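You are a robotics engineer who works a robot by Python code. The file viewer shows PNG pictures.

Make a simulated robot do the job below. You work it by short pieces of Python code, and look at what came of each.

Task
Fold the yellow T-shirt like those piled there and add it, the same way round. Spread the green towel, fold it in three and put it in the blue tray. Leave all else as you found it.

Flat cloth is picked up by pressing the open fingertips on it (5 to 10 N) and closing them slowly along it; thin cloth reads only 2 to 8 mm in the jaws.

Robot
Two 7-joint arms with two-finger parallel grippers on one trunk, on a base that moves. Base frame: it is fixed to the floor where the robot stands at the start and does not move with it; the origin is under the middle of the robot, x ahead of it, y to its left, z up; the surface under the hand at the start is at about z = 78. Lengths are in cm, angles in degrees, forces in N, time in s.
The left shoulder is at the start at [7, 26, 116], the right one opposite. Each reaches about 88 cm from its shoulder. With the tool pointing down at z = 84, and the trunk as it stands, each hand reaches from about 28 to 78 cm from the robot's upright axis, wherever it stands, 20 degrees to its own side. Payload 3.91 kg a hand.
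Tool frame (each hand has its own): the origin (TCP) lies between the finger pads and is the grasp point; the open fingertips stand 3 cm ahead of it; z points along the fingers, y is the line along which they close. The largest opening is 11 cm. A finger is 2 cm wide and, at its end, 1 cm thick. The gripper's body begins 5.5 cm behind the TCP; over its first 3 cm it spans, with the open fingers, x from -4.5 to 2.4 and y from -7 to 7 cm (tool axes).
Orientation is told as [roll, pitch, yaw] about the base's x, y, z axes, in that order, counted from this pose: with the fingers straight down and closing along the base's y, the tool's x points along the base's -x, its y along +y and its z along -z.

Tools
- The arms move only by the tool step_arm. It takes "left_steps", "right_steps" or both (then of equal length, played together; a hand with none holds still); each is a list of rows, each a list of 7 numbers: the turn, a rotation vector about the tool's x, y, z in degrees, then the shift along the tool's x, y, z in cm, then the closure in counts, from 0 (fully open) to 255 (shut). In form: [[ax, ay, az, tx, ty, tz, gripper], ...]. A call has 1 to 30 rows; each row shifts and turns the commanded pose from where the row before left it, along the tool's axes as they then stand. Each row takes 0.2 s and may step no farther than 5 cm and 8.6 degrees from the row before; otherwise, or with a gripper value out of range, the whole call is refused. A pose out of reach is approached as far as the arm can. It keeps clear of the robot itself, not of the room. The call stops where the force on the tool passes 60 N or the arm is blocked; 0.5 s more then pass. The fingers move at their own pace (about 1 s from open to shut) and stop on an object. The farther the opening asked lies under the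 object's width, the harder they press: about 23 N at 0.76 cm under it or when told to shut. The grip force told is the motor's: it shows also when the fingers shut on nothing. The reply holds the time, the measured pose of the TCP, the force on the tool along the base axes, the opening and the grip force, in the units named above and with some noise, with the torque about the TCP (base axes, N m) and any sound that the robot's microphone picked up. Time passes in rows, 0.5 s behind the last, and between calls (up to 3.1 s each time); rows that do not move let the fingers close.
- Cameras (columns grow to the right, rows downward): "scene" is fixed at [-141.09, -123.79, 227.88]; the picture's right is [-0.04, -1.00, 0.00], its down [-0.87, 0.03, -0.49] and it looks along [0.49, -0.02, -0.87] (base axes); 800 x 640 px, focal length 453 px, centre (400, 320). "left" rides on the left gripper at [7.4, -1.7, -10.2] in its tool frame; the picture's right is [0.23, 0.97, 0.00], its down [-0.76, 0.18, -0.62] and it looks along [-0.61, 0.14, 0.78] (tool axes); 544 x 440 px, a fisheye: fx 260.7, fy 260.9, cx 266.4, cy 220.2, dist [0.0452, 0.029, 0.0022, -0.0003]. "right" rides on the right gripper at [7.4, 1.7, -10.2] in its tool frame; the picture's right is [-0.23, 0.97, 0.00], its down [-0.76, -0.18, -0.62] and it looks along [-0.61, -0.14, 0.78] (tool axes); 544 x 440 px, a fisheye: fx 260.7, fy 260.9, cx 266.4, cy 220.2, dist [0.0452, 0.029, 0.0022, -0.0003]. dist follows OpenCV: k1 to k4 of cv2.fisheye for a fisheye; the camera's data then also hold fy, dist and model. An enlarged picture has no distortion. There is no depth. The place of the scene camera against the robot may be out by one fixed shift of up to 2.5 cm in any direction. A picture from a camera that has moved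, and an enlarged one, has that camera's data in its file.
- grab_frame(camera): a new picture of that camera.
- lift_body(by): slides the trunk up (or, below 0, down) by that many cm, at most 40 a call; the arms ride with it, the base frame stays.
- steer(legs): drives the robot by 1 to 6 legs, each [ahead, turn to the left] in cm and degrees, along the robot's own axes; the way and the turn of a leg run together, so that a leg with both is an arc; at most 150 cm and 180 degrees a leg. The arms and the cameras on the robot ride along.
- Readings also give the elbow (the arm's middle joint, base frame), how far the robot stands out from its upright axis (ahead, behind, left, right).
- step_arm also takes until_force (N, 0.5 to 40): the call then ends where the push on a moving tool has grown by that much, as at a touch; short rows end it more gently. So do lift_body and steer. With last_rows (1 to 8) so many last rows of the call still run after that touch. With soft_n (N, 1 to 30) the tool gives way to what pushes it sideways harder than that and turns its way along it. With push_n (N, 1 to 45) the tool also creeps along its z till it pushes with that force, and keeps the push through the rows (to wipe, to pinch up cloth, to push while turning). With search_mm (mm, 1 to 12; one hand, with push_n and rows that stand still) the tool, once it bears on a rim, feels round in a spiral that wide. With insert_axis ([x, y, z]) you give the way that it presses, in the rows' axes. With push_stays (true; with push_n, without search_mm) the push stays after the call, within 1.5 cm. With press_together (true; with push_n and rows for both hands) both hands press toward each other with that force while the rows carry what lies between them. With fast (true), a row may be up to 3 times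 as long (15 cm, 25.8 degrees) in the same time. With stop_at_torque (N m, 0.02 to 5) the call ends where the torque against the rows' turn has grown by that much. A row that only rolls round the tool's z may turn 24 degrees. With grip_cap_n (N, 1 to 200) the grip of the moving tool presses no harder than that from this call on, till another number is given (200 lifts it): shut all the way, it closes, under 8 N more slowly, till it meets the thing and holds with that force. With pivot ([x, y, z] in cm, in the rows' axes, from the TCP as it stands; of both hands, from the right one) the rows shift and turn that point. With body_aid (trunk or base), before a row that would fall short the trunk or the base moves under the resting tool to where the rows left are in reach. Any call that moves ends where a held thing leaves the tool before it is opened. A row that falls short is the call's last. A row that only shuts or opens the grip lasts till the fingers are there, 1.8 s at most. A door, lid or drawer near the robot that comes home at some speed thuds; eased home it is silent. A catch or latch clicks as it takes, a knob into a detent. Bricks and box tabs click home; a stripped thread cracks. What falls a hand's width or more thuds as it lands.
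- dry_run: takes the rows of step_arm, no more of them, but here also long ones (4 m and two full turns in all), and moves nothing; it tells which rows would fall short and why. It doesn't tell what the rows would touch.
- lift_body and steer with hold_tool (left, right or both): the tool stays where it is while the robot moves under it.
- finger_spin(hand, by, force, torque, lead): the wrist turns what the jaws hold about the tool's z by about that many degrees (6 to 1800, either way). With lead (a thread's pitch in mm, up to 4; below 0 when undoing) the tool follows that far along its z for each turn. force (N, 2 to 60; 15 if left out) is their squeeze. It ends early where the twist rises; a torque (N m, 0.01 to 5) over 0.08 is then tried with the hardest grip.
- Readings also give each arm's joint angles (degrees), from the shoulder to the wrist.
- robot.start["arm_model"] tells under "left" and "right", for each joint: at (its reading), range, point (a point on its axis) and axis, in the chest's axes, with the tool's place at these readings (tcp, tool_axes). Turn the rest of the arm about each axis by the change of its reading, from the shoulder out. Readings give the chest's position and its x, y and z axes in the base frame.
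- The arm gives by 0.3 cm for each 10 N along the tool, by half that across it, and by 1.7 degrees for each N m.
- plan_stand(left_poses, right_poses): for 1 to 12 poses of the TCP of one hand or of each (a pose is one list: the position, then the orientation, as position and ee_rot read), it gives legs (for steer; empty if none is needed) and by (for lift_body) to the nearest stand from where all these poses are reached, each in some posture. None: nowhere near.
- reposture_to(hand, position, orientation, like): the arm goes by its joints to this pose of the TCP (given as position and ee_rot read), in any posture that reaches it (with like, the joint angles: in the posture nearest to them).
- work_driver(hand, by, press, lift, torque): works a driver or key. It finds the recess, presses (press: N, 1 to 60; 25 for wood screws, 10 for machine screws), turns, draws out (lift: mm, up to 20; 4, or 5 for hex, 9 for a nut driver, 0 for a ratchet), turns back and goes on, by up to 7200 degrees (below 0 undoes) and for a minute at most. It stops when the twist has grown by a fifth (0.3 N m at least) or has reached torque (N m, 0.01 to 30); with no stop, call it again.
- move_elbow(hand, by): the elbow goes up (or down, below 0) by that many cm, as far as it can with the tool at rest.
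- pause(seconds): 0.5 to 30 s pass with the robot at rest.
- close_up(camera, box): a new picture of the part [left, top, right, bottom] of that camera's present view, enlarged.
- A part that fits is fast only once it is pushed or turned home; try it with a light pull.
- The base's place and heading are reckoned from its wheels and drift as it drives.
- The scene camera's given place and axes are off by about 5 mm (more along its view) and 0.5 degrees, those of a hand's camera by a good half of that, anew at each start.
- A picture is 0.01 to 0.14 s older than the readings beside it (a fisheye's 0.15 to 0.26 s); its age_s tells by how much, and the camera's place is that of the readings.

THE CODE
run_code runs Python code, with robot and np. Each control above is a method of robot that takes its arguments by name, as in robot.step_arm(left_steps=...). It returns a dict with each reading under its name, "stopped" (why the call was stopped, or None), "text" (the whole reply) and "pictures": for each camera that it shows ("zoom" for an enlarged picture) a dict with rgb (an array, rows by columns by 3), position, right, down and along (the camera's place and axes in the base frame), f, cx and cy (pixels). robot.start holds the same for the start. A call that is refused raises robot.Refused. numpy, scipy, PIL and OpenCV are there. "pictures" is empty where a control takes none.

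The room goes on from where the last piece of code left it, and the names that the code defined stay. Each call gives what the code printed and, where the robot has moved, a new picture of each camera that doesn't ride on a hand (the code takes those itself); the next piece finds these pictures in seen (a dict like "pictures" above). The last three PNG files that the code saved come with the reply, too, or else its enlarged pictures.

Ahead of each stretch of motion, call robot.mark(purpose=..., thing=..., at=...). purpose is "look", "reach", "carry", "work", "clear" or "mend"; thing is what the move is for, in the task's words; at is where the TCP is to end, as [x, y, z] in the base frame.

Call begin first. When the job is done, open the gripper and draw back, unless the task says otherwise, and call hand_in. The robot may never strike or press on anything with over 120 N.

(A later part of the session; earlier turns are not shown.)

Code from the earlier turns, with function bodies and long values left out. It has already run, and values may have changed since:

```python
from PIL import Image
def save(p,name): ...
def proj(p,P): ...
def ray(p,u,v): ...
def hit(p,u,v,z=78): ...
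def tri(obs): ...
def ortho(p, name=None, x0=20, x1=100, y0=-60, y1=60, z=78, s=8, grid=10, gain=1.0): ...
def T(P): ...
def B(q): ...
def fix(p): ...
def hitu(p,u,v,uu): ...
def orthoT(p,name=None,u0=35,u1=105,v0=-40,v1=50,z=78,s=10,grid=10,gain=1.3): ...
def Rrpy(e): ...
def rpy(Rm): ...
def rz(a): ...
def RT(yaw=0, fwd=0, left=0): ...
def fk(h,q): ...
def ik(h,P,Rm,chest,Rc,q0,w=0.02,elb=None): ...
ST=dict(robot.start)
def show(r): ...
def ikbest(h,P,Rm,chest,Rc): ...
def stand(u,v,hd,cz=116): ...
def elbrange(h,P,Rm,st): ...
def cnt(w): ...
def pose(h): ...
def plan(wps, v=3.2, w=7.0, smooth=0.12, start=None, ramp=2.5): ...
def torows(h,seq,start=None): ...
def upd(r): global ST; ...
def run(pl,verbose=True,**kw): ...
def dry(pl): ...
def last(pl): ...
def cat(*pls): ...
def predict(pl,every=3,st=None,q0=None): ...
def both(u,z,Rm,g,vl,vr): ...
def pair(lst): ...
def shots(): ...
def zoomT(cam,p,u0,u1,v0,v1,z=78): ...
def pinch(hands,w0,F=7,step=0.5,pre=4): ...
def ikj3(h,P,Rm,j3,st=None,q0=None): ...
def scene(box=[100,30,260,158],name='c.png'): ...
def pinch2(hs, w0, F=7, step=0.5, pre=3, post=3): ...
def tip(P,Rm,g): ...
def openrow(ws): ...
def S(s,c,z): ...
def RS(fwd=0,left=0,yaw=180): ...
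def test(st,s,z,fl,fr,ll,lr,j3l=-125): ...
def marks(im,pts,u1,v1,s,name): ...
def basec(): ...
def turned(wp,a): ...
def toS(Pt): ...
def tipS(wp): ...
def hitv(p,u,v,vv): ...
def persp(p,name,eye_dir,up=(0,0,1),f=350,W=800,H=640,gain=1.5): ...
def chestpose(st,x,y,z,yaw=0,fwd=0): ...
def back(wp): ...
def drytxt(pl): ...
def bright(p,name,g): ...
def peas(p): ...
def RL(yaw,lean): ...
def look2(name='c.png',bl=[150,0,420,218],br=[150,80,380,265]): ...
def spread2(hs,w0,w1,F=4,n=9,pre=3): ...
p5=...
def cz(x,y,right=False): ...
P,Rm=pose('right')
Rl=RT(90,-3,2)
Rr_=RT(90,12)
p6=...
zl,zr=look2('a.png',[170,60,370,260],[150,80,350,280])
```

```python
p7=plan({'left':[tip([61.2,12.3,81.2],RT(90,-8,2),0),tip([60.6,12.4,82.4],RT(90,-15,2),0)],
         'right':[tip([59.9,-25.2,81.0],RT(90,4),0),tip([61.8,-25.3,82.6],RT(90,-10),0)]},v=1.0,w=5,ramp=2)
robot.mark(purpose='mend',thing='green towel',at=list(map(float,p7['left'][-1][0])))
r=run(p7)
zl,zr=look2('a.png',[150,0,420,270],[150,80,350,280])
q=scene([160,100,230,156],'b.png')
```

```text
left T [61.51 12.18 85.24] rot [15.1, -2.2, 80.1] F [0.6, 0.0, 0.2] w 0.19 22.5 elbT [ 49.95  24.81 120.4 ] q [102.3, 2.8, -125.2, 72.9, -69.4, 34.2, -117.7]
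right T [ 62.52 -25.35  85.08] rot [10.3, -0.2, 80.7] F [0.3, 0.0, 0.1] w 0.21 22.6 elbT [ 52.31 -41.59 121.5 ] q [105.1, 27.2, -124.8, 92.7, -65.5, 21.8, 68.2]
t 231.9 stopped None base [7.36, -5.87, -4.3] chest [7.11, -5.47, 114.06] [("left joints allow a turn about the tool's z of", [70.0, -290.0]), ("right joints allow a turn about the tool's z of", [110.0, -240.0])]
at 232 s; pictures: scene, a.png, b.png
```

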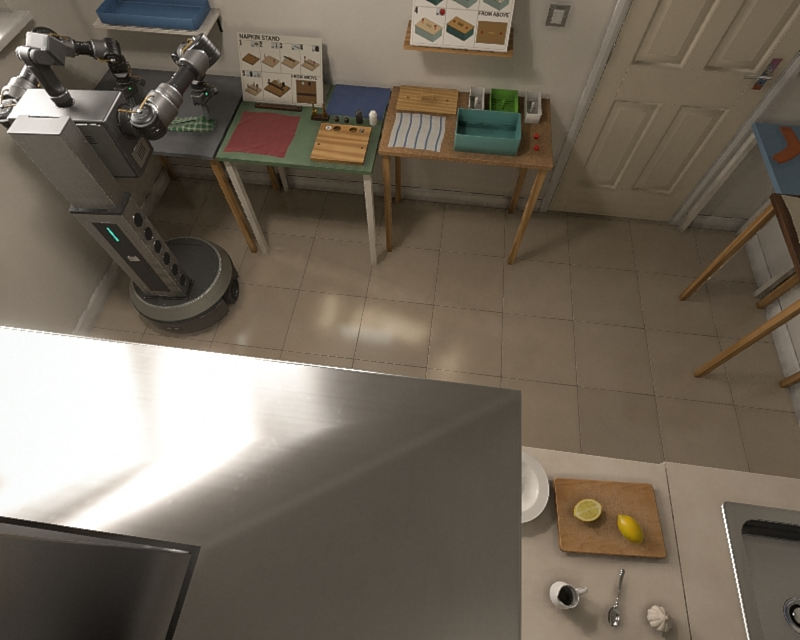

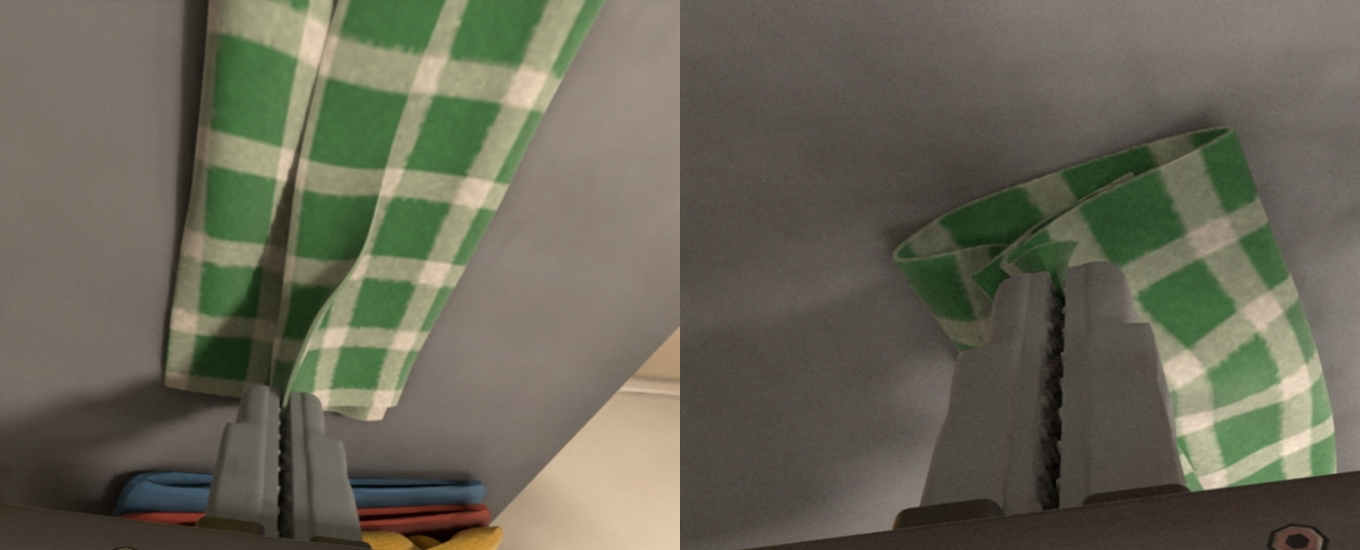

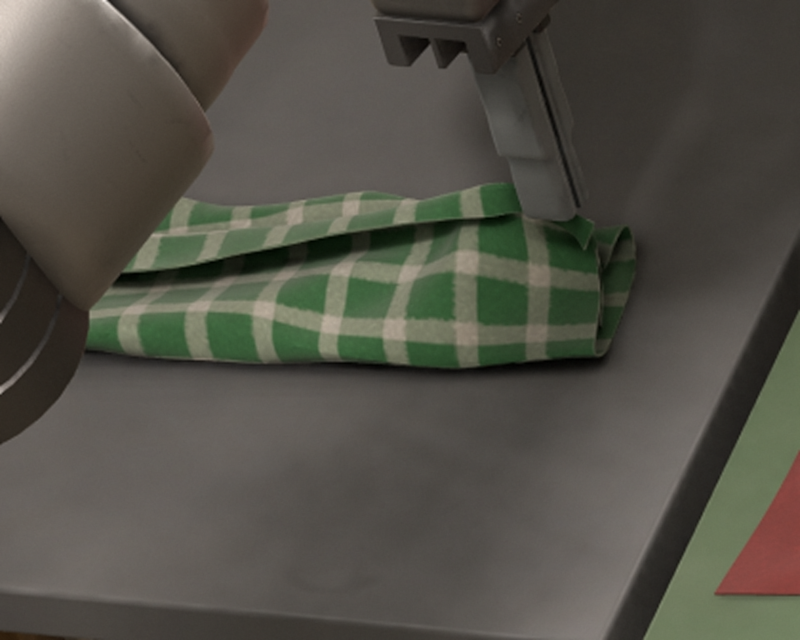

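```python
p8=plan({'left':[tip([60.3,12.9,83.7],RT(90,-20,2),0)],'right':[tip([62.3,-26.0,84.2],RT(90,-20),0)]},v=0.6,w=4,ramp=1.5)
robot.mark(purpose='mend',thing='green towel',at=list(map(float,p8['left'][-1][0])))
r=run(p8)
zl,zr=look2('a.png',[150,0,420,270],[150,80,350,280])
q=scene([160,100,230,156],'b.png')
```

```text
left T [61.27 12.78 86.53] rot [19.7, -1.8, 80.1] F [-0.1, 0.2, 0.4] w 0.19 22.7 elbT [ 49.9   23.88 120.8 ] q [103.1, 1.2, -127.8, 68.6, -72.0, 41.8, -122.6]
right T [ 63.28 -25.98  87.09] rot [19.7, -0.1, 80.7] F [0.0, 0.0, -0.1] w 0.21 23.2 elbT [ 53.14 -38.62 122.  ] q [105.7, 22.5, -128.0, 80.8, -71.3, 36.5, 58.4]
t 233.4 stopped None base [7.36, -5.87, -4.3] chest [7.09, -5.48, 114.06] [("left joints allow a turn about the tool's z of", [60.0, -300.0]), ("right joints allow a turn about the tool's z of", [120.0, -240.0])]
at 234 s; pictures: scene, a.png, b.png
```

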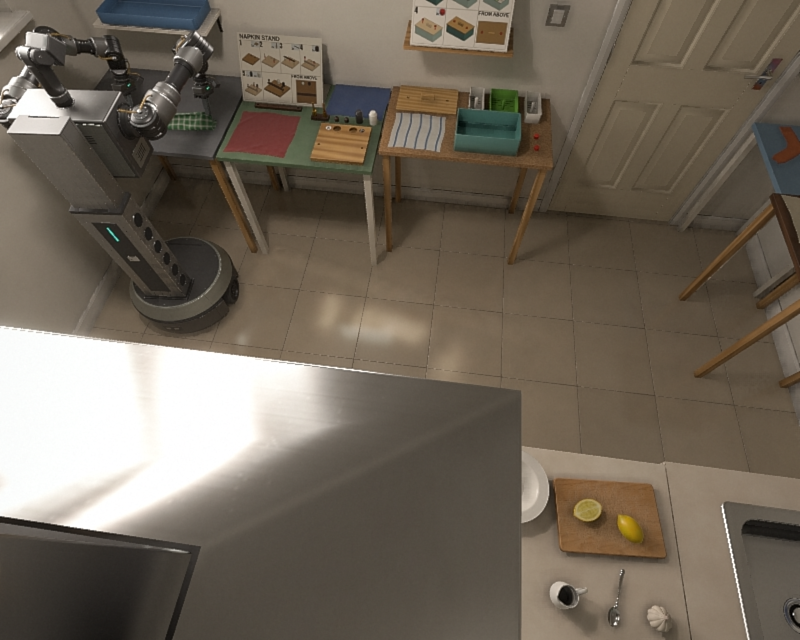

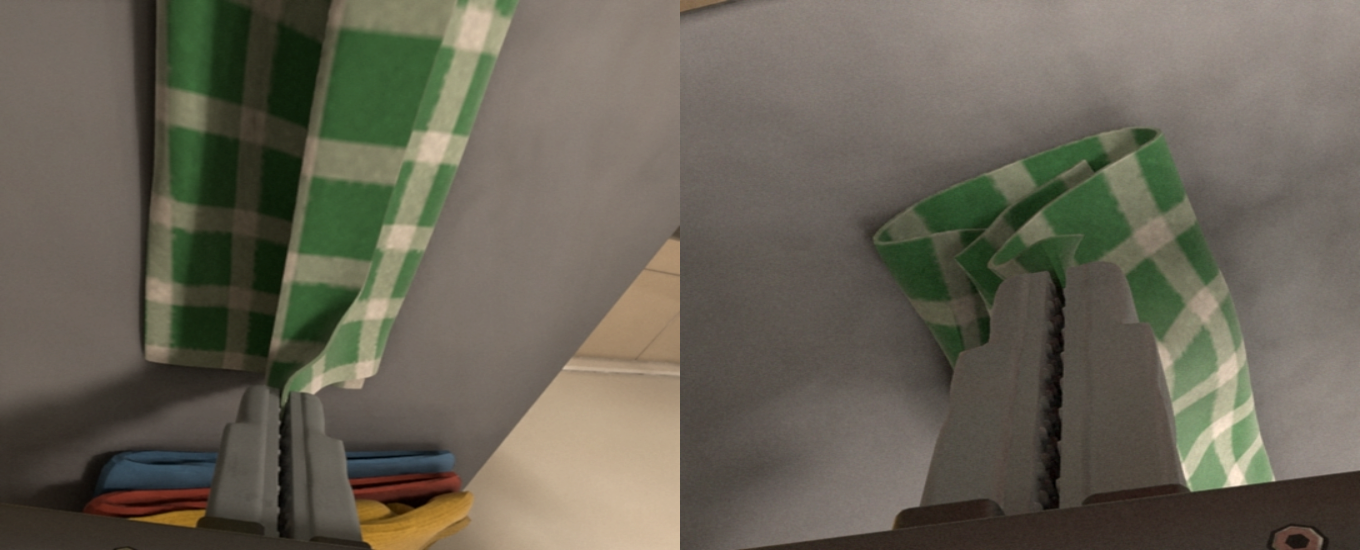

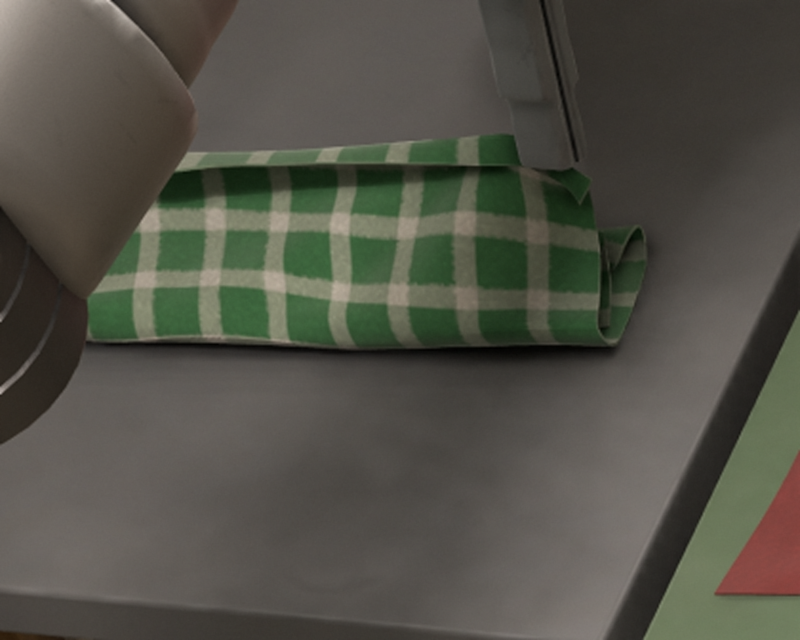

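```python
p9=plan({'left':[tip([61.6,13.1,82.6],RT(90,-26,-20),0)],'right':[tip([64.2,-26.2,82.9],RT(90,-24),0)]},v=0.6,w=4,ramp=1.5)
dry(p9);predict(p9,3)
def corners(wp):
    P,Rm,g=wp
    return np.round(np.array([T(P+Rm@np.array([x,y,z])) for x in (-4.5,2.4) for y in (-7,0,7) for z in (-5.5,)]),1)
print(corners(p9['left'][-1]))
```

```text
7 rows: every row is in reach
l 0 [61.4 12.9 86.4] [ 103.    2. -127.   68.  -71.   43. -123.] err 0.0 elb [ 50.  25. 120.] wr [ 68.  13. 104.]
l 3 [62.2 13.6 85.7] [ 100.    7. -126.   64.  -68.   48. -126.] err 0.0 elb [ 50.  27. 119.] wr [ 70.  17. 103.]
l 6 [62.8 14.1 85.1] [  97.   10. -125.   60.  -65.   55. -128.] err 0.0 elb [ 50.  29. 117.] wr [ 71.  21. 101.]
r 0 [ 63.5 -26.   86.9] [ 105.   22. -129.   79.  -71.   37.   57.] err 0.0 elb [ 53. -38. 122.] wr [ 70. -26. 105.]
r 3 [ 64.5 -26.1  86.3] [ 104.   19. -131.   73.  -72.   42.   53.] err 0.0 elb [ 54. -36. 121.] wr [ 72. -26. 104.]
r 6 [ 65.4 -26.2  85.6] [ 103.   16. -135.   67.  -73.   46.   49.] err 0.0 elb [ 54. -34. 120.] wr [ 73. -26. 103.]
[[70.7 20.2 85.3]
 [64.4 20.2 88.4]
 [58.1 20.2 91.5]
 [71.8 13.8 87.4]
 [65.5 13.8 90.5]
 [59.2 13.8 93.6]]
at 234 s; pictures: scene
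```

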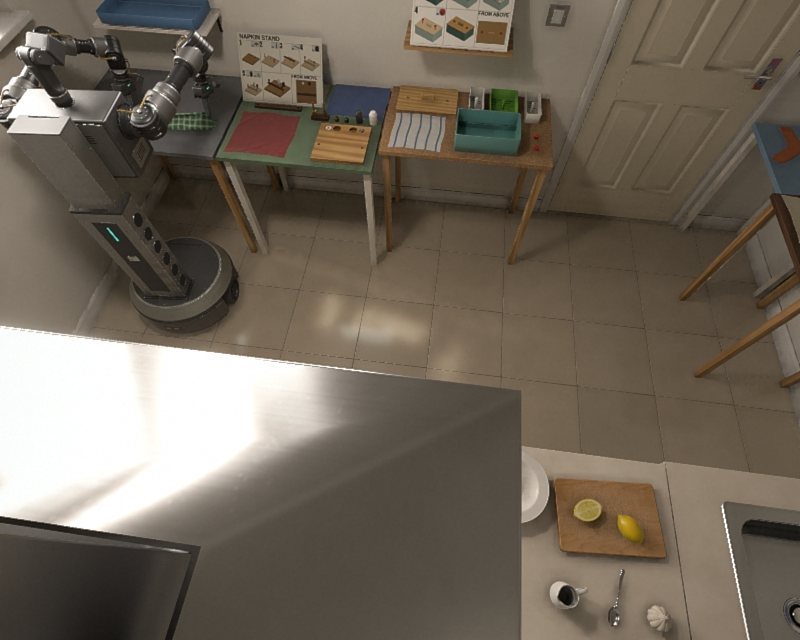

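```python
robot.mark(purpose='mend',thing='green towel',at=list(map(float,p9['left'][-1][0])))
r=run(p9)
zl,zr=look2('a.png',[150,0,420,270],[150,80,350,280])
q=scene([160,100,230,156],'b.png')
```

```text
left T [62.76 14.14 85.1 ] rot [27.5, 18.1, 89.6] F [-0.1, -0.3, 0.2] w 0.19 22.6 elbT [ 49.78  29.53 116.8 ] q [96.9, 9.9, -124.6, 60.1, -65.1, 54.5, -128.3]
right T [ 65.42 -26.22  85.62] rot [24.2, -0.1, 80.6] F [0.3, 0.2, 0.3] w 0.21 23.0 elbT [ 54.29 -34.48 119.9 ] q [102.4, 15.7, -134.6, 66.2, -73.2, 46.5, 48.3]
t 235.7 stopped None base [7.36, -5.87, -4.3] chest [7.09, -5.44, 114.06] [("left joints allow a turn about the tool's z of", [70.0, -310.0]), ("right joints allow a turn about the tool's z of", [130.0, -230.0])]
at 236 s; pictures: scene, a.png, b.png
```

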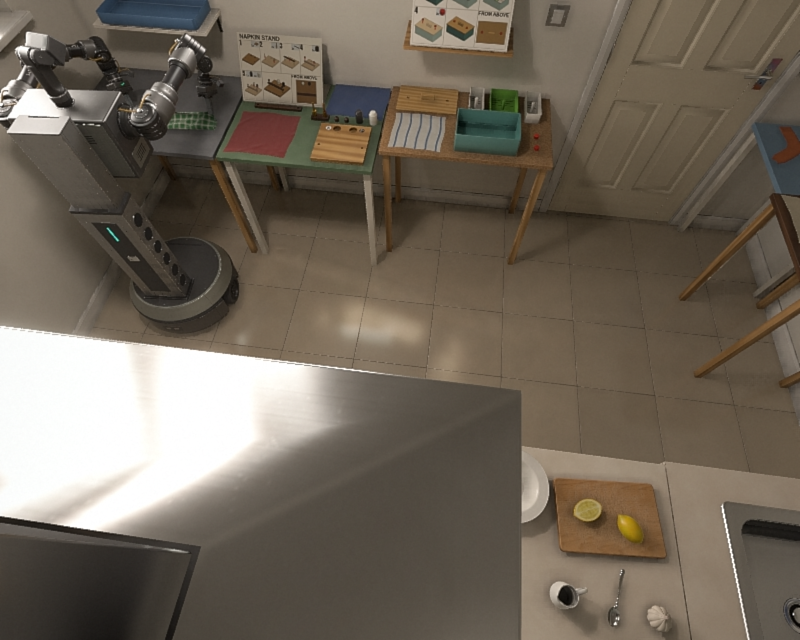

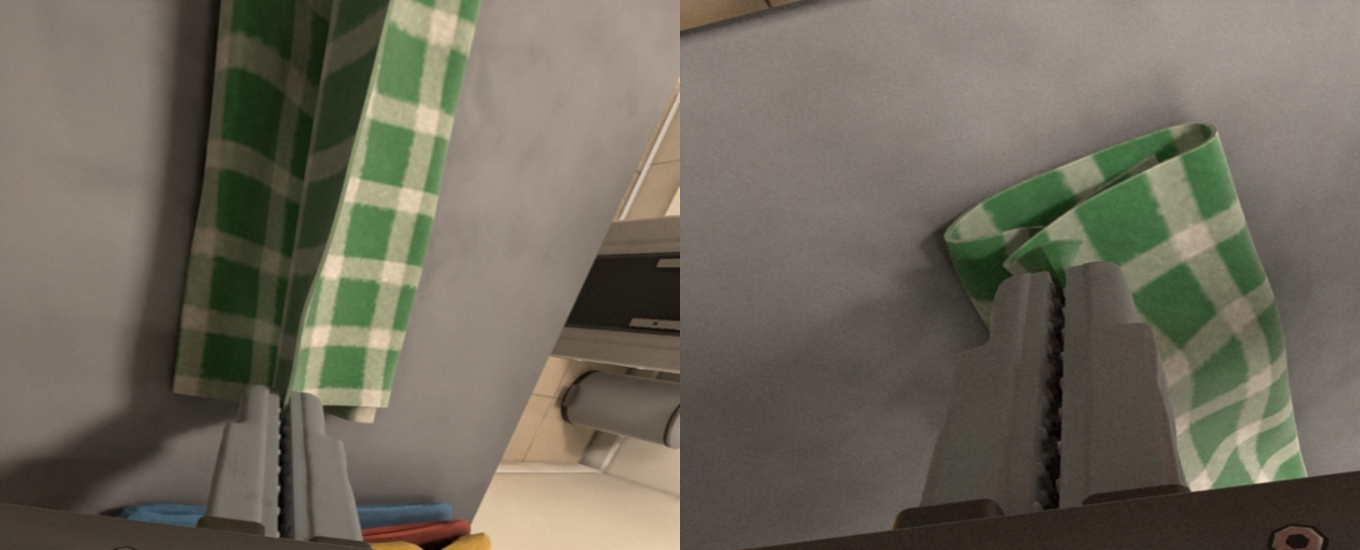

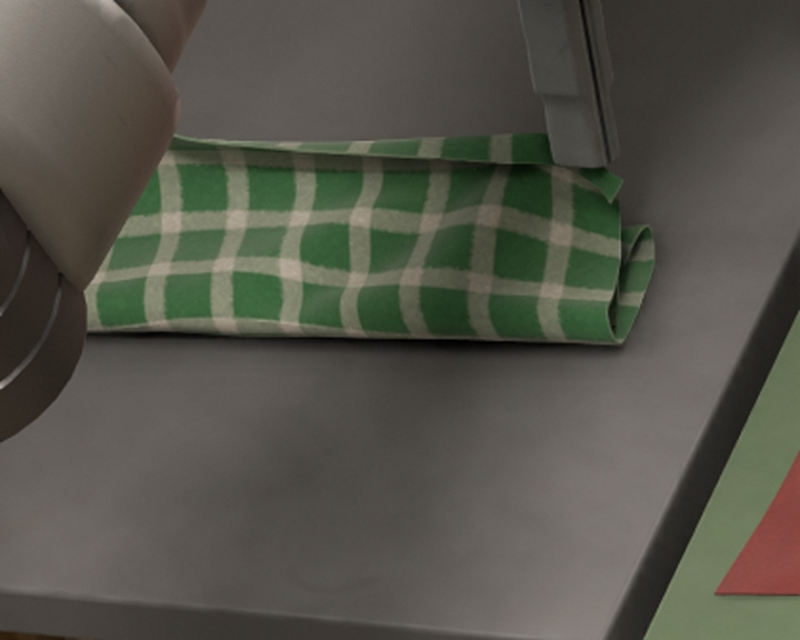

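```python
l,r_=shots()
a=orthoT(l,None,50,72,0,18,78.7,s=25,grid=2);b=orthoT(q,None,50,72,-30,-4,78.4,s=25,grid=2);c=orthoT(r_,None,50,72,-30,-14,78.7,s=25,grid=2,gain=1.8)
Image.fromarray(np.hstack([a,b,c])).save('a.png')
```

```text
at 236 s; pictures: a.png
```

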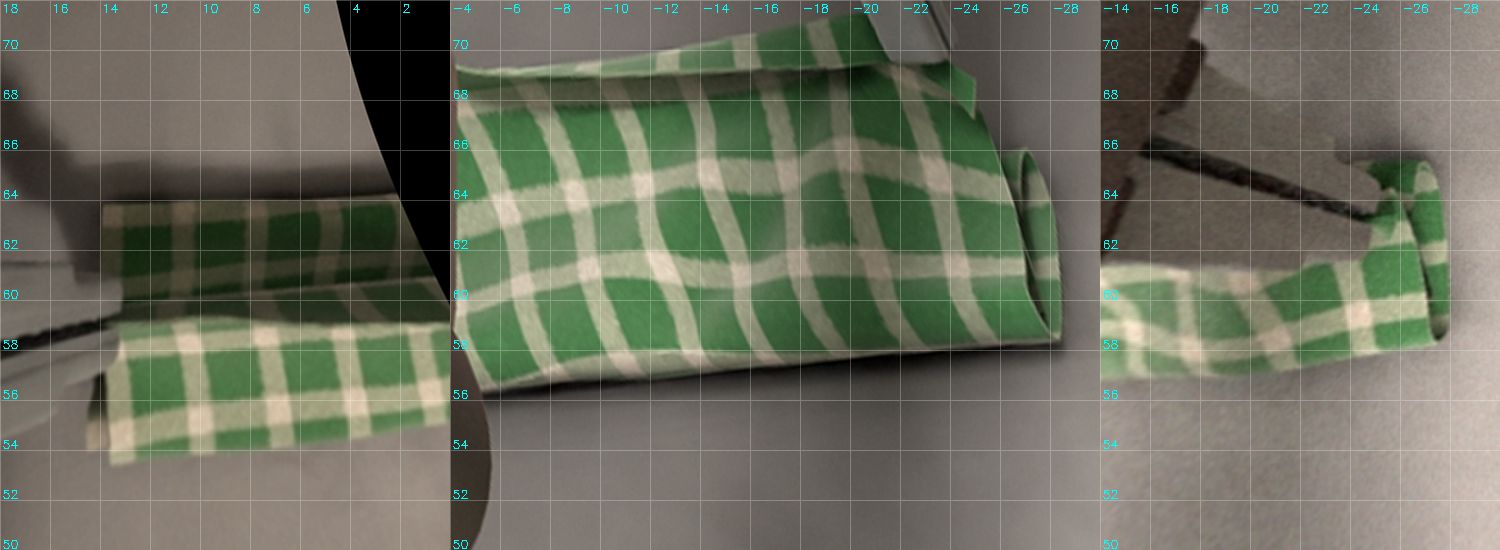

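```python
def boxdist(wp,lo=(45,20,78),hi=(68,38,85.5)):
    P,Rm,g=wp
    G=np.array([[x,y,z] for x in np.linspace(-4.5,2.4,5) for y in np.linspace(-7,7,15) for z in np.linspace(-11,-5.5,6)])
    X=T(P+G@Rm.T);d=np.maximum(np.maximum(np.array(lo)-X,X-np.array(hi)),0)
    return round(float(np.linalg.norm(d,axis=1).min()),2)
for z in (81.2,80.4):
  for fw in (-28,-36):
    for lf in (-16,-22,-28):
        t=tip([61.8,13.0,z],RT(90,fw,lf),0);print(z,fw,lf,boxdist((B(t[0]),t[1],0)),ikj3('left',B(t[0]),t[1],-124))
for fw in (-24,-30,-36):
    t=tip([64.5,-26.2,80.6],RT(90,fw),0);print(fw,ikj3('right',B(t[0]),t[1],-135))
```

```text
81.2 -28 -16 0.53 (array([  92.,    0., -126.,   40.,  -84.,   57., -148.]), np.float64(0.0), array([ 51.,  23., 113.]))
81.2 -28 -22 0.0 (array([  93.,    7., -124.,   51.,  -71.,   57., -135.]), np.float64(0.0), array([ 50.,  28., 114.]))
81.2 -28 -28 0.0 (array([  94.,   13., -124.,   58.,  -59.,   59., -127.]), np.float64(0.0), array([ 49.,  31., 115.]))
81.2 -36 -16 0.36 (array([  95.,   -2., -147.,   47.,  -57.,   78., -127.]), np.float64(0.9), array([ 51.,  22., 115.]))
81.2 -36 -22 0.0 (array([  94.,    1., -145.,   46.,  -53.,   80., -125.]), np.float64(0.0), array([ 50.,  24., 114.]))
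81.2 -36 -28 0.0 (array([  92.,    4., -138.,   46.,  -58.,   78., -128.]), np.float64(0.0), array([ 50.,  26., 113.]))
80.4 -28 -16 0.33 (array([  90.,   -0., -126.,   39.,  -84.,   57., -149.]), np.float64(0.0), array([ 50.,  23., 113.]))
80.4 -28 -22 0.0 (array([  92.,    7., -124.,   50.,  -71.,   57., -136.]), np.float64(0.0), array([ 50.,  28., 114.]))
80.4 -28 -28 0.0 (array([  93.,   12., -124.,   57.,  -59.,   58., -127.]), np.float64(0.0), array([ 49.,  31., 114.]))
80.4 -36 -16 0.22 (array([  94.,   -3., -147.,   46.,  -57.,   77., -127.]), np.float64(1.0), array([ 51.,  22., 114.]))
80.4 -36 -22 0.0 (array([  93.,    0., -145.,   45.,  -52.,   79., -124.]), np.float64(0.0), array([ 50.,  24., 114.]))
80.4 -36 -28 0.0 (array([  91.,    4., -139.,   45.,  -57.,   78., -128.]), np.float64(0.0), array([ 50.,  26., 113.]))
-24 (array([ 100.,   15., -135.,   64.,  -72.,   46.,   48.]), np.float64(0.0), array([ 55., -34., 118.]))
-30 (array([  94.,    7., -142.,   45.,  -84.,   58.,   30.]), np.float64(0.0), array([ 55., -29., 115.]))
-36 (array([  94.,    5., -147.,   46.,  -84.,   64.,   29.]), np.float64(2.3), array([ 55., -28., 114.]))
at 236 s; pictures: none, as the robot has not moved
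```

```python
p10=plan({'left':[tip([62.2,13.0,81.5],RT(90,-28,-21),0)],'right':[tip([64.7,-26.6,80.8],RT(90,-27),0)]},v=0.6,w=4,ramp=1.5)
dry(p10);print(boxdist(p10['left'][-1]),corners(p10['left'][-1])[:2])
robot.mark(purpose='mend',thing='green towel',at=list(map(float,p10['left'][-1][0])))
r=run(p10)
zl,zr=look2('a.png',[150,0,420,270],[150,80,350,280])
q=scene([160,100,230,156],'b.png')
```

```text
5 rows: every row is in reach
0.17 [[71.3 20.2 83.8]
 [65.2 20.2 87.1]]
left T [63.49 14.08 84.02] rot [29.5, 18.1, 91.3] F [0.2, -0.9, 0.3] w 0.19 22.6 elbT [ 50.09  27.66 115.6 ] q [95.3, 6.8, -129.0, 53.8, -64.3, 60.2, -129.9]
right T [ 66.11 -26.65  83.44] rot [26.7, 0.0, 80.9] F [-0.1, 1.4, 0.2] w 0.21 23.6 elbT [ 54.79 -31.97 117.5 ] q [98.9, 11.6, -140.2, 57.7, -73.1, 52.6, 42.8]
t 237.2 stopped None base [7.36, -5.87, -4.3] chest [7.09, -5.48, 114.06] [("left joints allow a turn about the tool's z of", [70.0, -320.0]), ("right joints allow a turn about the tool's z of", [130.0, -220.0])]
at 237 s; pictures: scene, a.png, b.png
```

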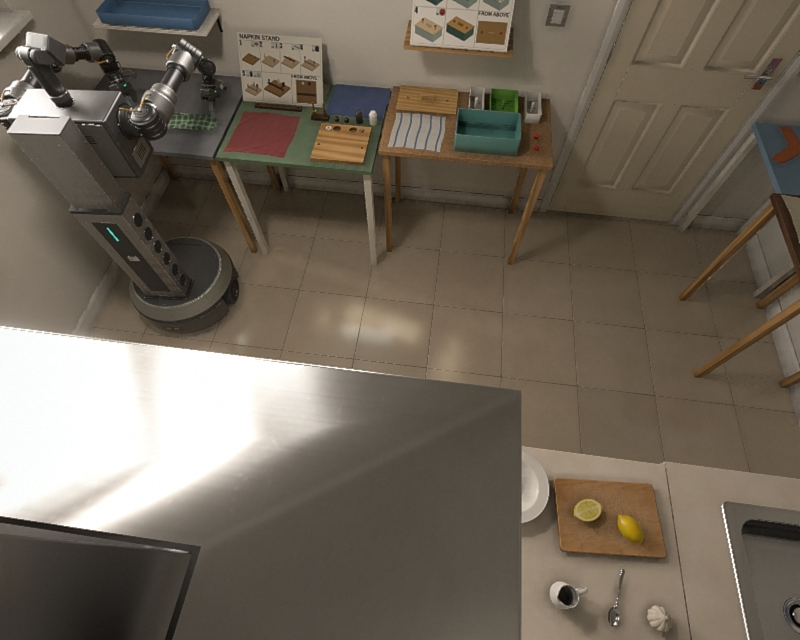

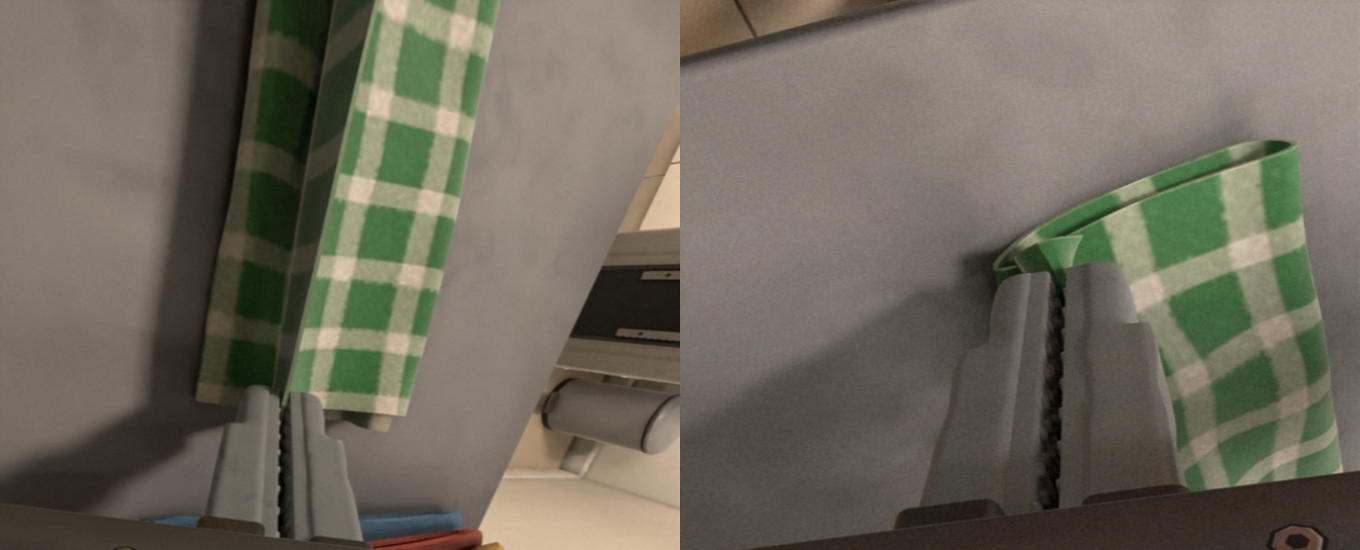

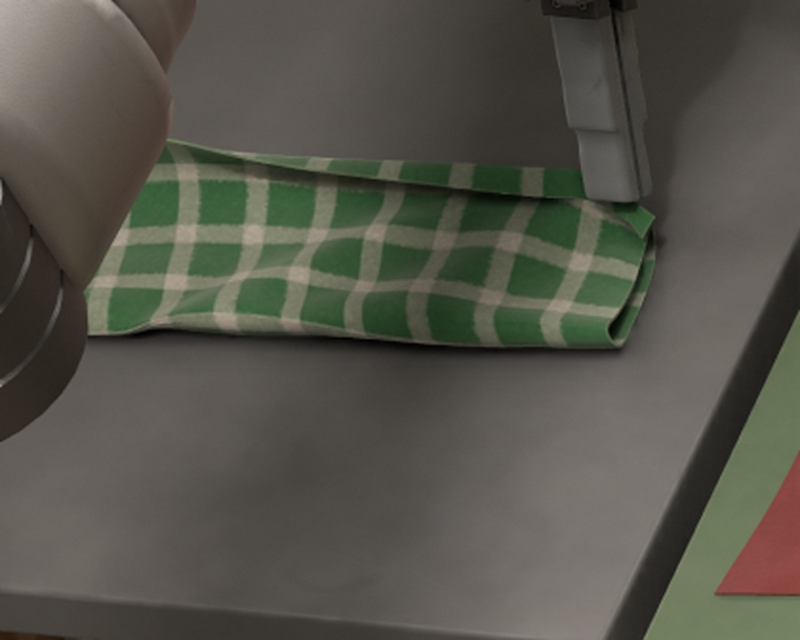

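```python
po=openrow({'left':1.3,'right':1.3})
p11=plan({'left':[tip([63.6,12.6,80.7],RT(90,-19,-12),1.5),tip([65.8,12.3,80.6],RT(90,-8,-4),1.6)],
          'right':[tip([66.0,-26.2,80.4],RT(90,-18),1.5),tip([68.0,-26.0,80.4],RT(90,-8),1.6)]},v=1.2,w=7,ramp=1.2,start=last(po))
pp=cat(po,p11);dry(pp);print([boxdist(w) for w in pp['left']])
robot.mark(purpose='mend',thing='green towel',at=list(map(float,p11['left'][-1][0])))
r=run(pp)
zl,zr=look2('a.png',[180,0,450,270],[180,80,400,300])
q=scene([160,100,230,156],'b.png')
```

```text
6 rows: every row is in reach
[0.27, 0.7, 1.55, 2.45, 3.3, 4.02]
left T [66.29 12.56 83.55] rot [8.3, 4.1, 80.9] F [0.2, -0.2, 0.3] w 1.59 0.1 elbT [ 50.12  26.24 118.6 ] q [99.5, 4.9, -125.0, 66.3, -62.4, 31.2, -121.5]
right T [ 68.47 -25.97  83.35] rot [8.5, 0.2, 80.8] F [0.2, -0.4, -0.2] w 1.61 0.1 elbT [ 53.68 -38.23 119.4 ] q [101.5, 21.9, -127.1, 75.3, -65.5, 25.4, 57.8]
t 239.3 stopped None base [7.36, -5.87, -4.3] chest [7.11, -5.47, 114.06] [("left joints allow a turn about the tool's z of", [60.0, -300.0]), ("right joints allow a turn about the tool's z of", [120.0, -240.0])]
at 239 s; pictures: scene, a.png, b.png
```

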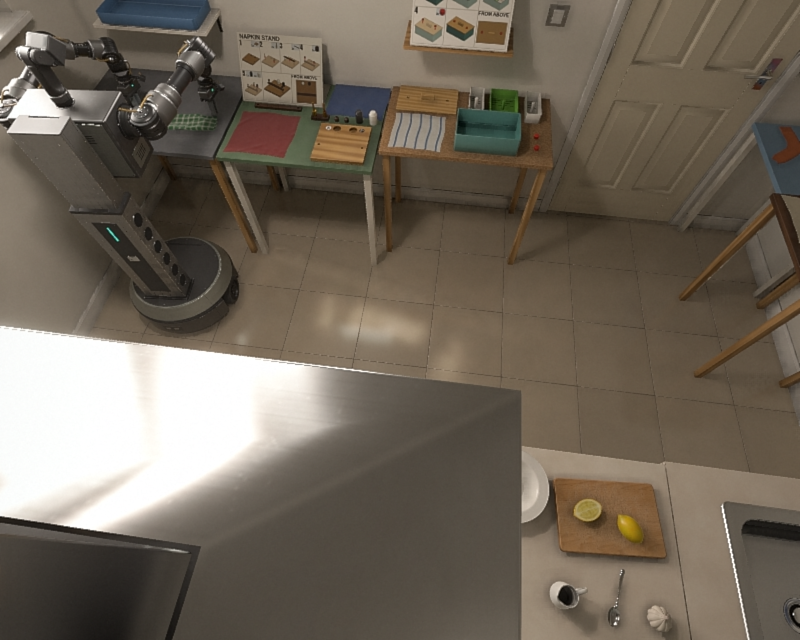

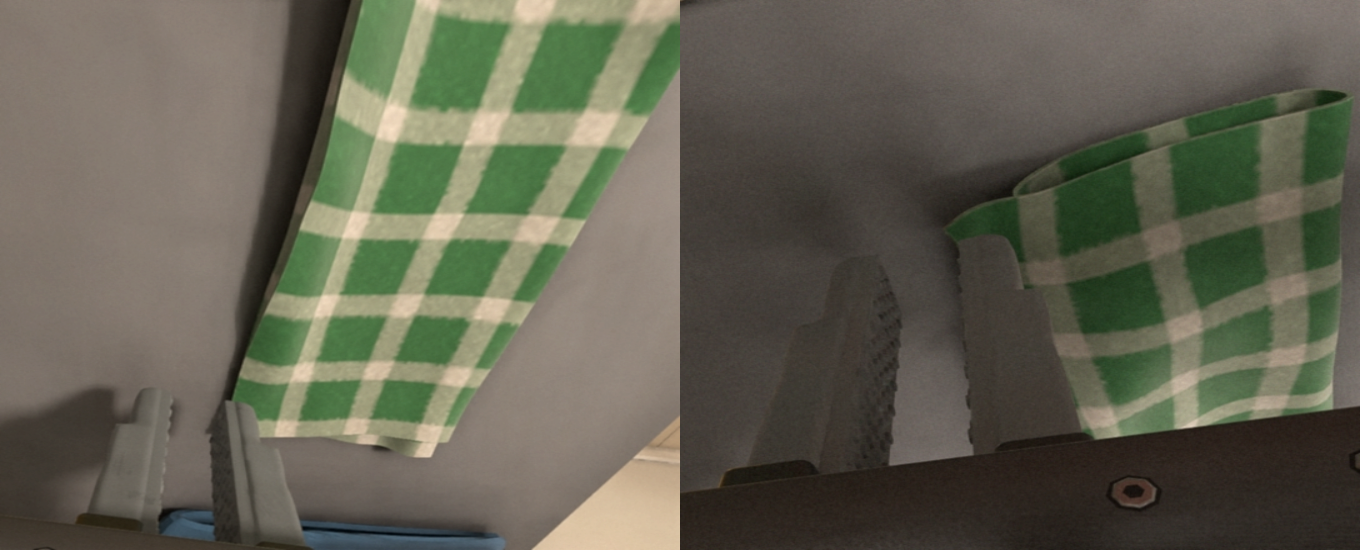

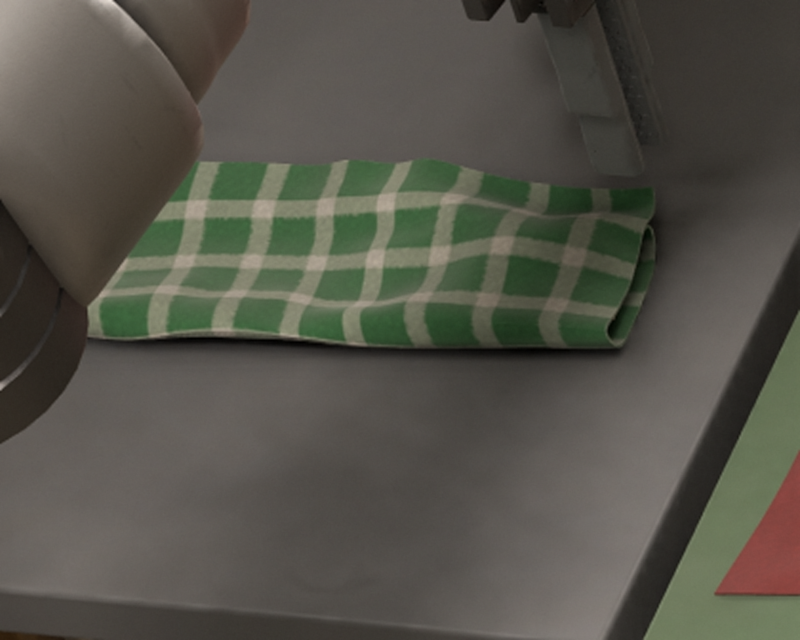

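```python
l,r_=shots()
a=orthoT(l,None,50,72,0,18,79.1,s=25,grid=2);b=orthoT(q,None,50,72,-30,-4,79.2,s=25,grid=2);c=orthoT(r_,None,50,72,-30,-14,79.1,s=25,grid=2,gain=1.8)
Image.fromarray(np.hstack([a,b,c])).save('a.png')
qt=scene([85,0,235,60],'b.png')
print(qt['rgb'].shape)
orthoT(qt,'c.png',74,108,-34,30,116.7,s=18,grid=4);
```

```text
(640, 800, 3)
at 239 s; pictures: a.png, b.png, c.png
```

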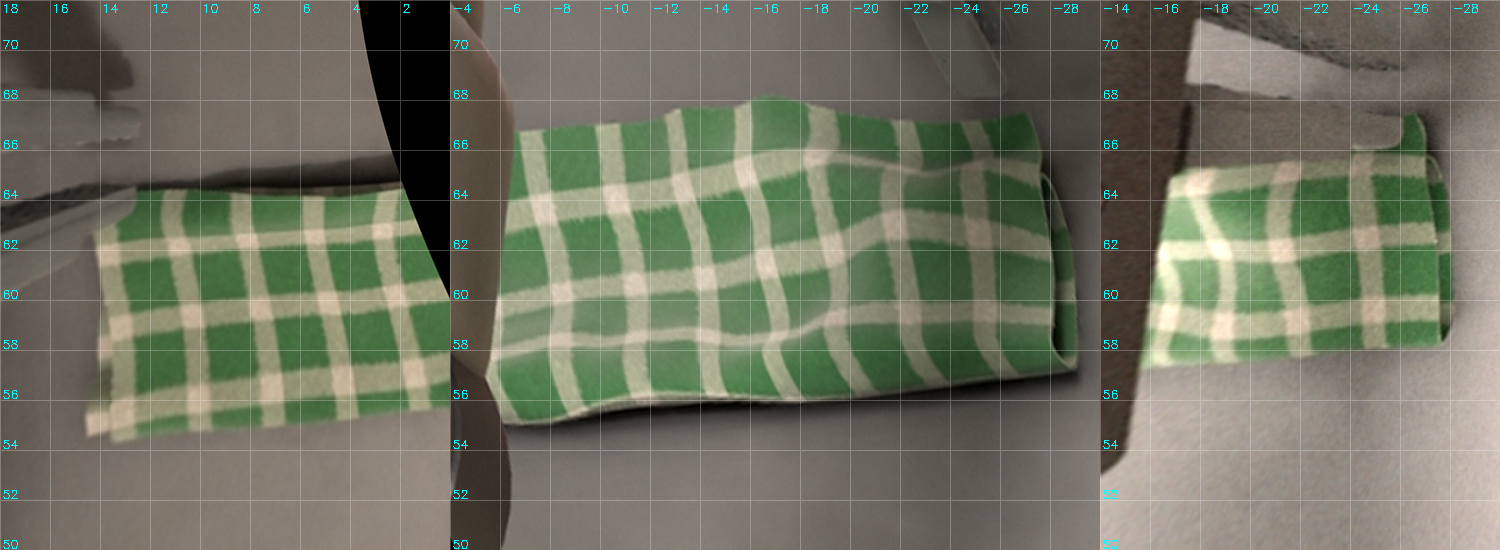

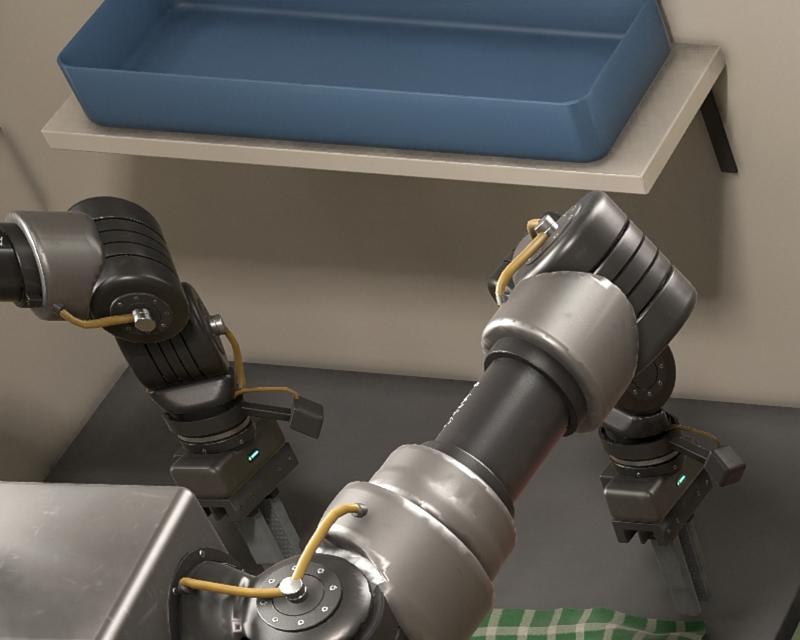

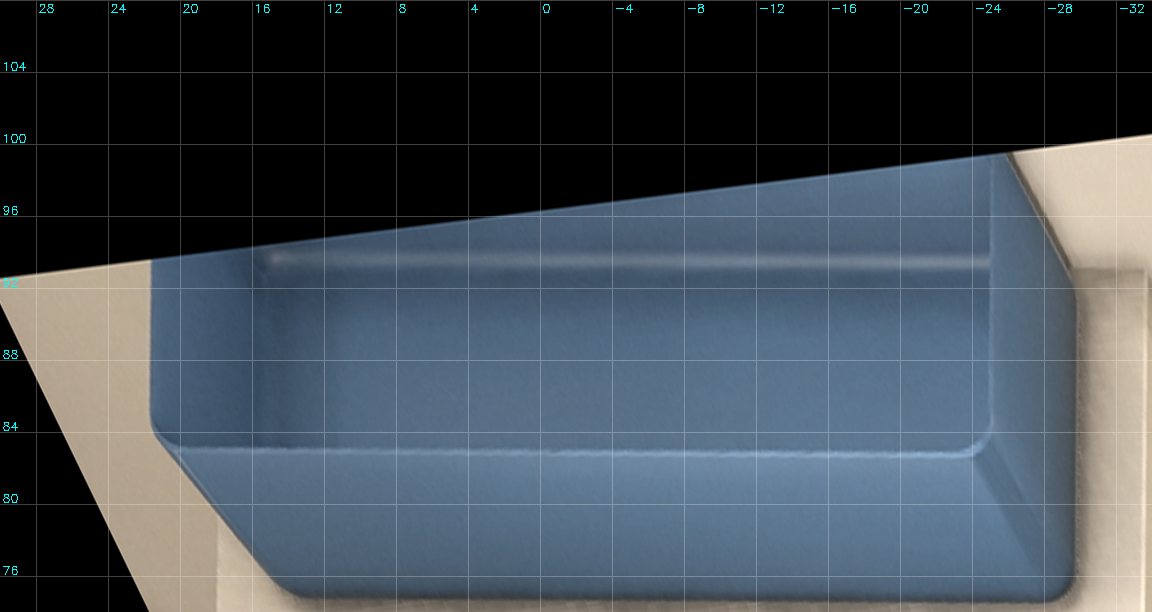

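```python
print(ST['text'])
for du in (15,17,19):
  bu=8.2+du*np.cos(np.radians(5));bv=-4.6+du*np.sin(np.radians(5))
  print('drive',du,'base',round(bu,1),round(bv,1),'leg',round(np.hypot(43.6-bu,-29.7-bv),1))
  for cz_ in (130,136,142):
    st=stand(bu-0.3,bv+0.3,5,cz_)
    for fw in (0,6):
      tl=tip([91.5,16.8,112.6],RT(90,fw),0);tr=tip([91.5,-20.4,112.6],RT(90,fw),0)
      print('  ',cz_,fw,ikj3('left',B(tl[0]),tl[1],-122,st),ikj3('right',B(tr[0]),tr[1],-124,st))
```

```text
time: 239.3
left_position: [67.45, 1.68, 83.55]
left_ee_rot: [8.3, 4.1, 80.9]
left_wrist_force: [0.2, -0.2, 0.3]
left_ft_torque: [0.04, 0.03, 0.0]
left_grip_width: 1.59
left_finger_force: 0.1
left_joint angles: [99.5, 4.9, -125.0, 66.3, -62.4, 31.2, -121.5]
left_elbow: [53.7, 17.8, 118.6]
right_position: [63.37, -36.69, 83.35]
right_ee_rot: [8.5, 0.2, 80.8]
right_wrist_force: [0.2, -0.4, -0.2]
right_ft_torque: [0.04, 0.04, -0.01]
right_grip_width: 1.61
right_finger_force: 0.1
right_joint angles: [101.5, 21.9, -127.1, 75.3, -65.5, 25.4, 57.8]
right_elbow: [46.8, -46.4, 119.4]
left joints allow a turn about the tool's z of: [60.0, -300.0]
right joints allow a turn about the tool's z of: [120.0, -240.0]
trunk travel left (down, up): [-65.1, 28.9]
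robot x, y, heading: [7.36, -5.87, -4.3]
stands out: [68.0, 28.0, 35.0, 46.0]
chest position: [7.11, -5.47, 114.06]
chest axes: [[0.9971, -0.0755, -0.0003], [0.0755, 0.9971, 0.0001], [0.0003, -0.0001, 1.0]]
drive 15 base 23.1 -3.3 leg 33.4
   130 0 (array([ 110.,   -9., -147.,   34.,  -67.,   59., -139.]), np.float64(0.9), array([ 64.,  19., 140.])) (array([ 111.,    9., -124.,   47.,  -82.,   36.,   40.]), np.float64(0.0), array([ 68., -28., 142.]))
   130 6 (array([ 106.,   -6., -122.,   28.,  -83.,   34., -151.]), np.float64(0.0), array([ 64.,  20., 139.])) (array([ 115.,   15., -124.,   64.,  -72.,   28.,   54.]), np.float64(0.0), array([ 67., -32., 144.]))
   136 0 (array([ 103.,  -10., -147.,   31.,  -64.,   56., -138.]), np.float64(0.1), array([ 65.,  19., 142.])) (array([ 106.,   11., -124.,   53.,  -75.,   31.,   46.]), np.float64(0.0), array([ 69., -30., 145.]))
   136 6 (array([ 103.,   -1., -122.,   41.,  -73.,   29., -140.]), np.float64(0.0), array([ 65.,  23., 143.])) (array([ 109.,   16., -124.,   67.,  -67.,   23.,   57.]), np.float64(0.0), array([ 68., -33., 147.]))
   142 0 (array([  96.,  -10., -145.,   27.,  -63.,   51., -138.]), np.float64(0.1), array([ 65.,  19., 144.])) (array([ 101.,   12., -124.,   53.,  -70.,   27.,   48.]), np.float64(0.0), array([ 70., -30., 147.]))
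   142 6 (array([  98.,   -1., -122.,   42.,  -68.,   25., -138.]), np.float64(0.0), array([ 65.,  24., 145.])) (array([ 103.,   16., -124.,   66.,  -63.,   18.,   57.]), np.float64(0.0), array([ 69., -33., 149.]))
drive 17 base 25.1 -3.1 leg 32.4
   130 0 (array([ 109.,   -8., -138.,   32.,  -78.,   52., -147.]), np.float64(0.1), array([ 66.,  19., 140.])) (array([ 114.,   13., -124.,   61.,  -77.,   34.,   49.]), np.float64(0.0), array([ 69., -31., 144.]))
   130 6 (array([ 112.,    2., -122.,   52.,  -74.,   32., -135.]), np.float64(0.0), array([ 65.,  25., 142.])) (array([ 117.,   17., -124.,   73.,  -70.,   27.,   59.]), np.float64(0.0), array([ 68., -34., 145.]))
   136 0 (array([ 100.,   -8., -126.,   26.,  -83.,   38., -153.]), np.float64(0.0), array([ 67.,  19., 141.])) (array([ 109.,   15., -124.,   64.,  -71.,   29.,   53.]), np.float64(0.0), array([ 70., -32., 146.]))
   136 6 (array([ 107.,    3., -122.,   55.,  -69.,   26., -131.]), np.float64(0.0), array([ 66.,  27., 145.])) (array([ 111.,   19., -124.,   75.,  -66.,   21.,   61.]), np.float64(0.0), array([ 70., -35., 148.]))
   142 0 (array([  95.,   -6., -122.,   28.,  -78.,   31., -150.]), np.float64(0.0), array([ 67.,  20., 144.])) (array([ 103.,   15., -124.,   64.,  -67.,   24.,   55.]), np.float64(0.0), array([ 71., -32., 149.]))
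   142 6 (array([ 101.,    4., -122.,   55.,  -65.,   22., -130.]), np.float64(0.0), array([ 67.,  27., 147.])) (array([ 105.,   19., -124.,   74.,  -62.,   16.,   62.]), np.float64(0.0), array([ 71., -35., 150.]))
drive 19 base 27.1 -2.9 leg 31.4
   130 0 (array([ 110.,   -1., -122.,   44.,  -82.,   37., -143.]), np.float64(0.0), array([ 68.,  24., 141.])) (array([ 116.,   16., -124.,   70.,  -74.,   32.,   56.]), np.float64(0.0), array([ 71., -33., 145.]))
   130 6 (array([ 114.,    5., -122.,   63.,  -70.,   30., -127.]), np.float64(0.0), array([ 67.,  28., 144.])) (array([ 119.,   20., -124.,   80.,  -68.,   25.,   64.]), np.float64(0.0), array([ 70., -35., 146.]))
   136 0 (array([ 106.,    1., -122.,   50.,  -75.,   32., -136.]), np.float64(0.0), array([ 68.,  25., 145.])) (array([ 111.,   18., -124.,   73.,  -69.,   27.,   59.]), np.float64(0.0), array([ 72., -34., 147.]))
   136 6 (array([ 109.,    6., -122.,   65.,  -66.,   24., -125.]), np.float64(0.0), array([ 68.,  29., 147.])) (array([ 113.,   21., -124.,   82.,  -65.,   19.,   65.]), np.float64(0.0), array([ 71., -36., 148.]))
   142 0 (array([ 100.,    2., -122.,   50.,  -71.,   27., -134.]), np.float64(0.0), array([ 69.,  26., 147.])) (array([ 104.,   18., -124.,   72.,  -66.,   22.,   60.]), np.float64(0.0), array([ 73., -34., 150.]))
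   142 6 (array([ 102.,    7., -122.,   64.,  -63.,   19., -124.]), np.float64(0.0), array([ 69.,  29., 149.])) (array([ 106.,   21., -124.,   81.,  -62.,   14.,   66.]), np.float64(0.0), array([ 72., -36., 150.]))
at 239 s; pictures: none, as the robot has not moved
```

```python
qb=scene([100,170,300,340],'a.png')
qw=scene([0,0,150,130],'b.png')
orthoT(qb,'c.png',-30,60,-50,40,0,s=9,grid=10,gain=1.8);
```

```text
at 239 s; pictures: a.png, b.png, c.png
```

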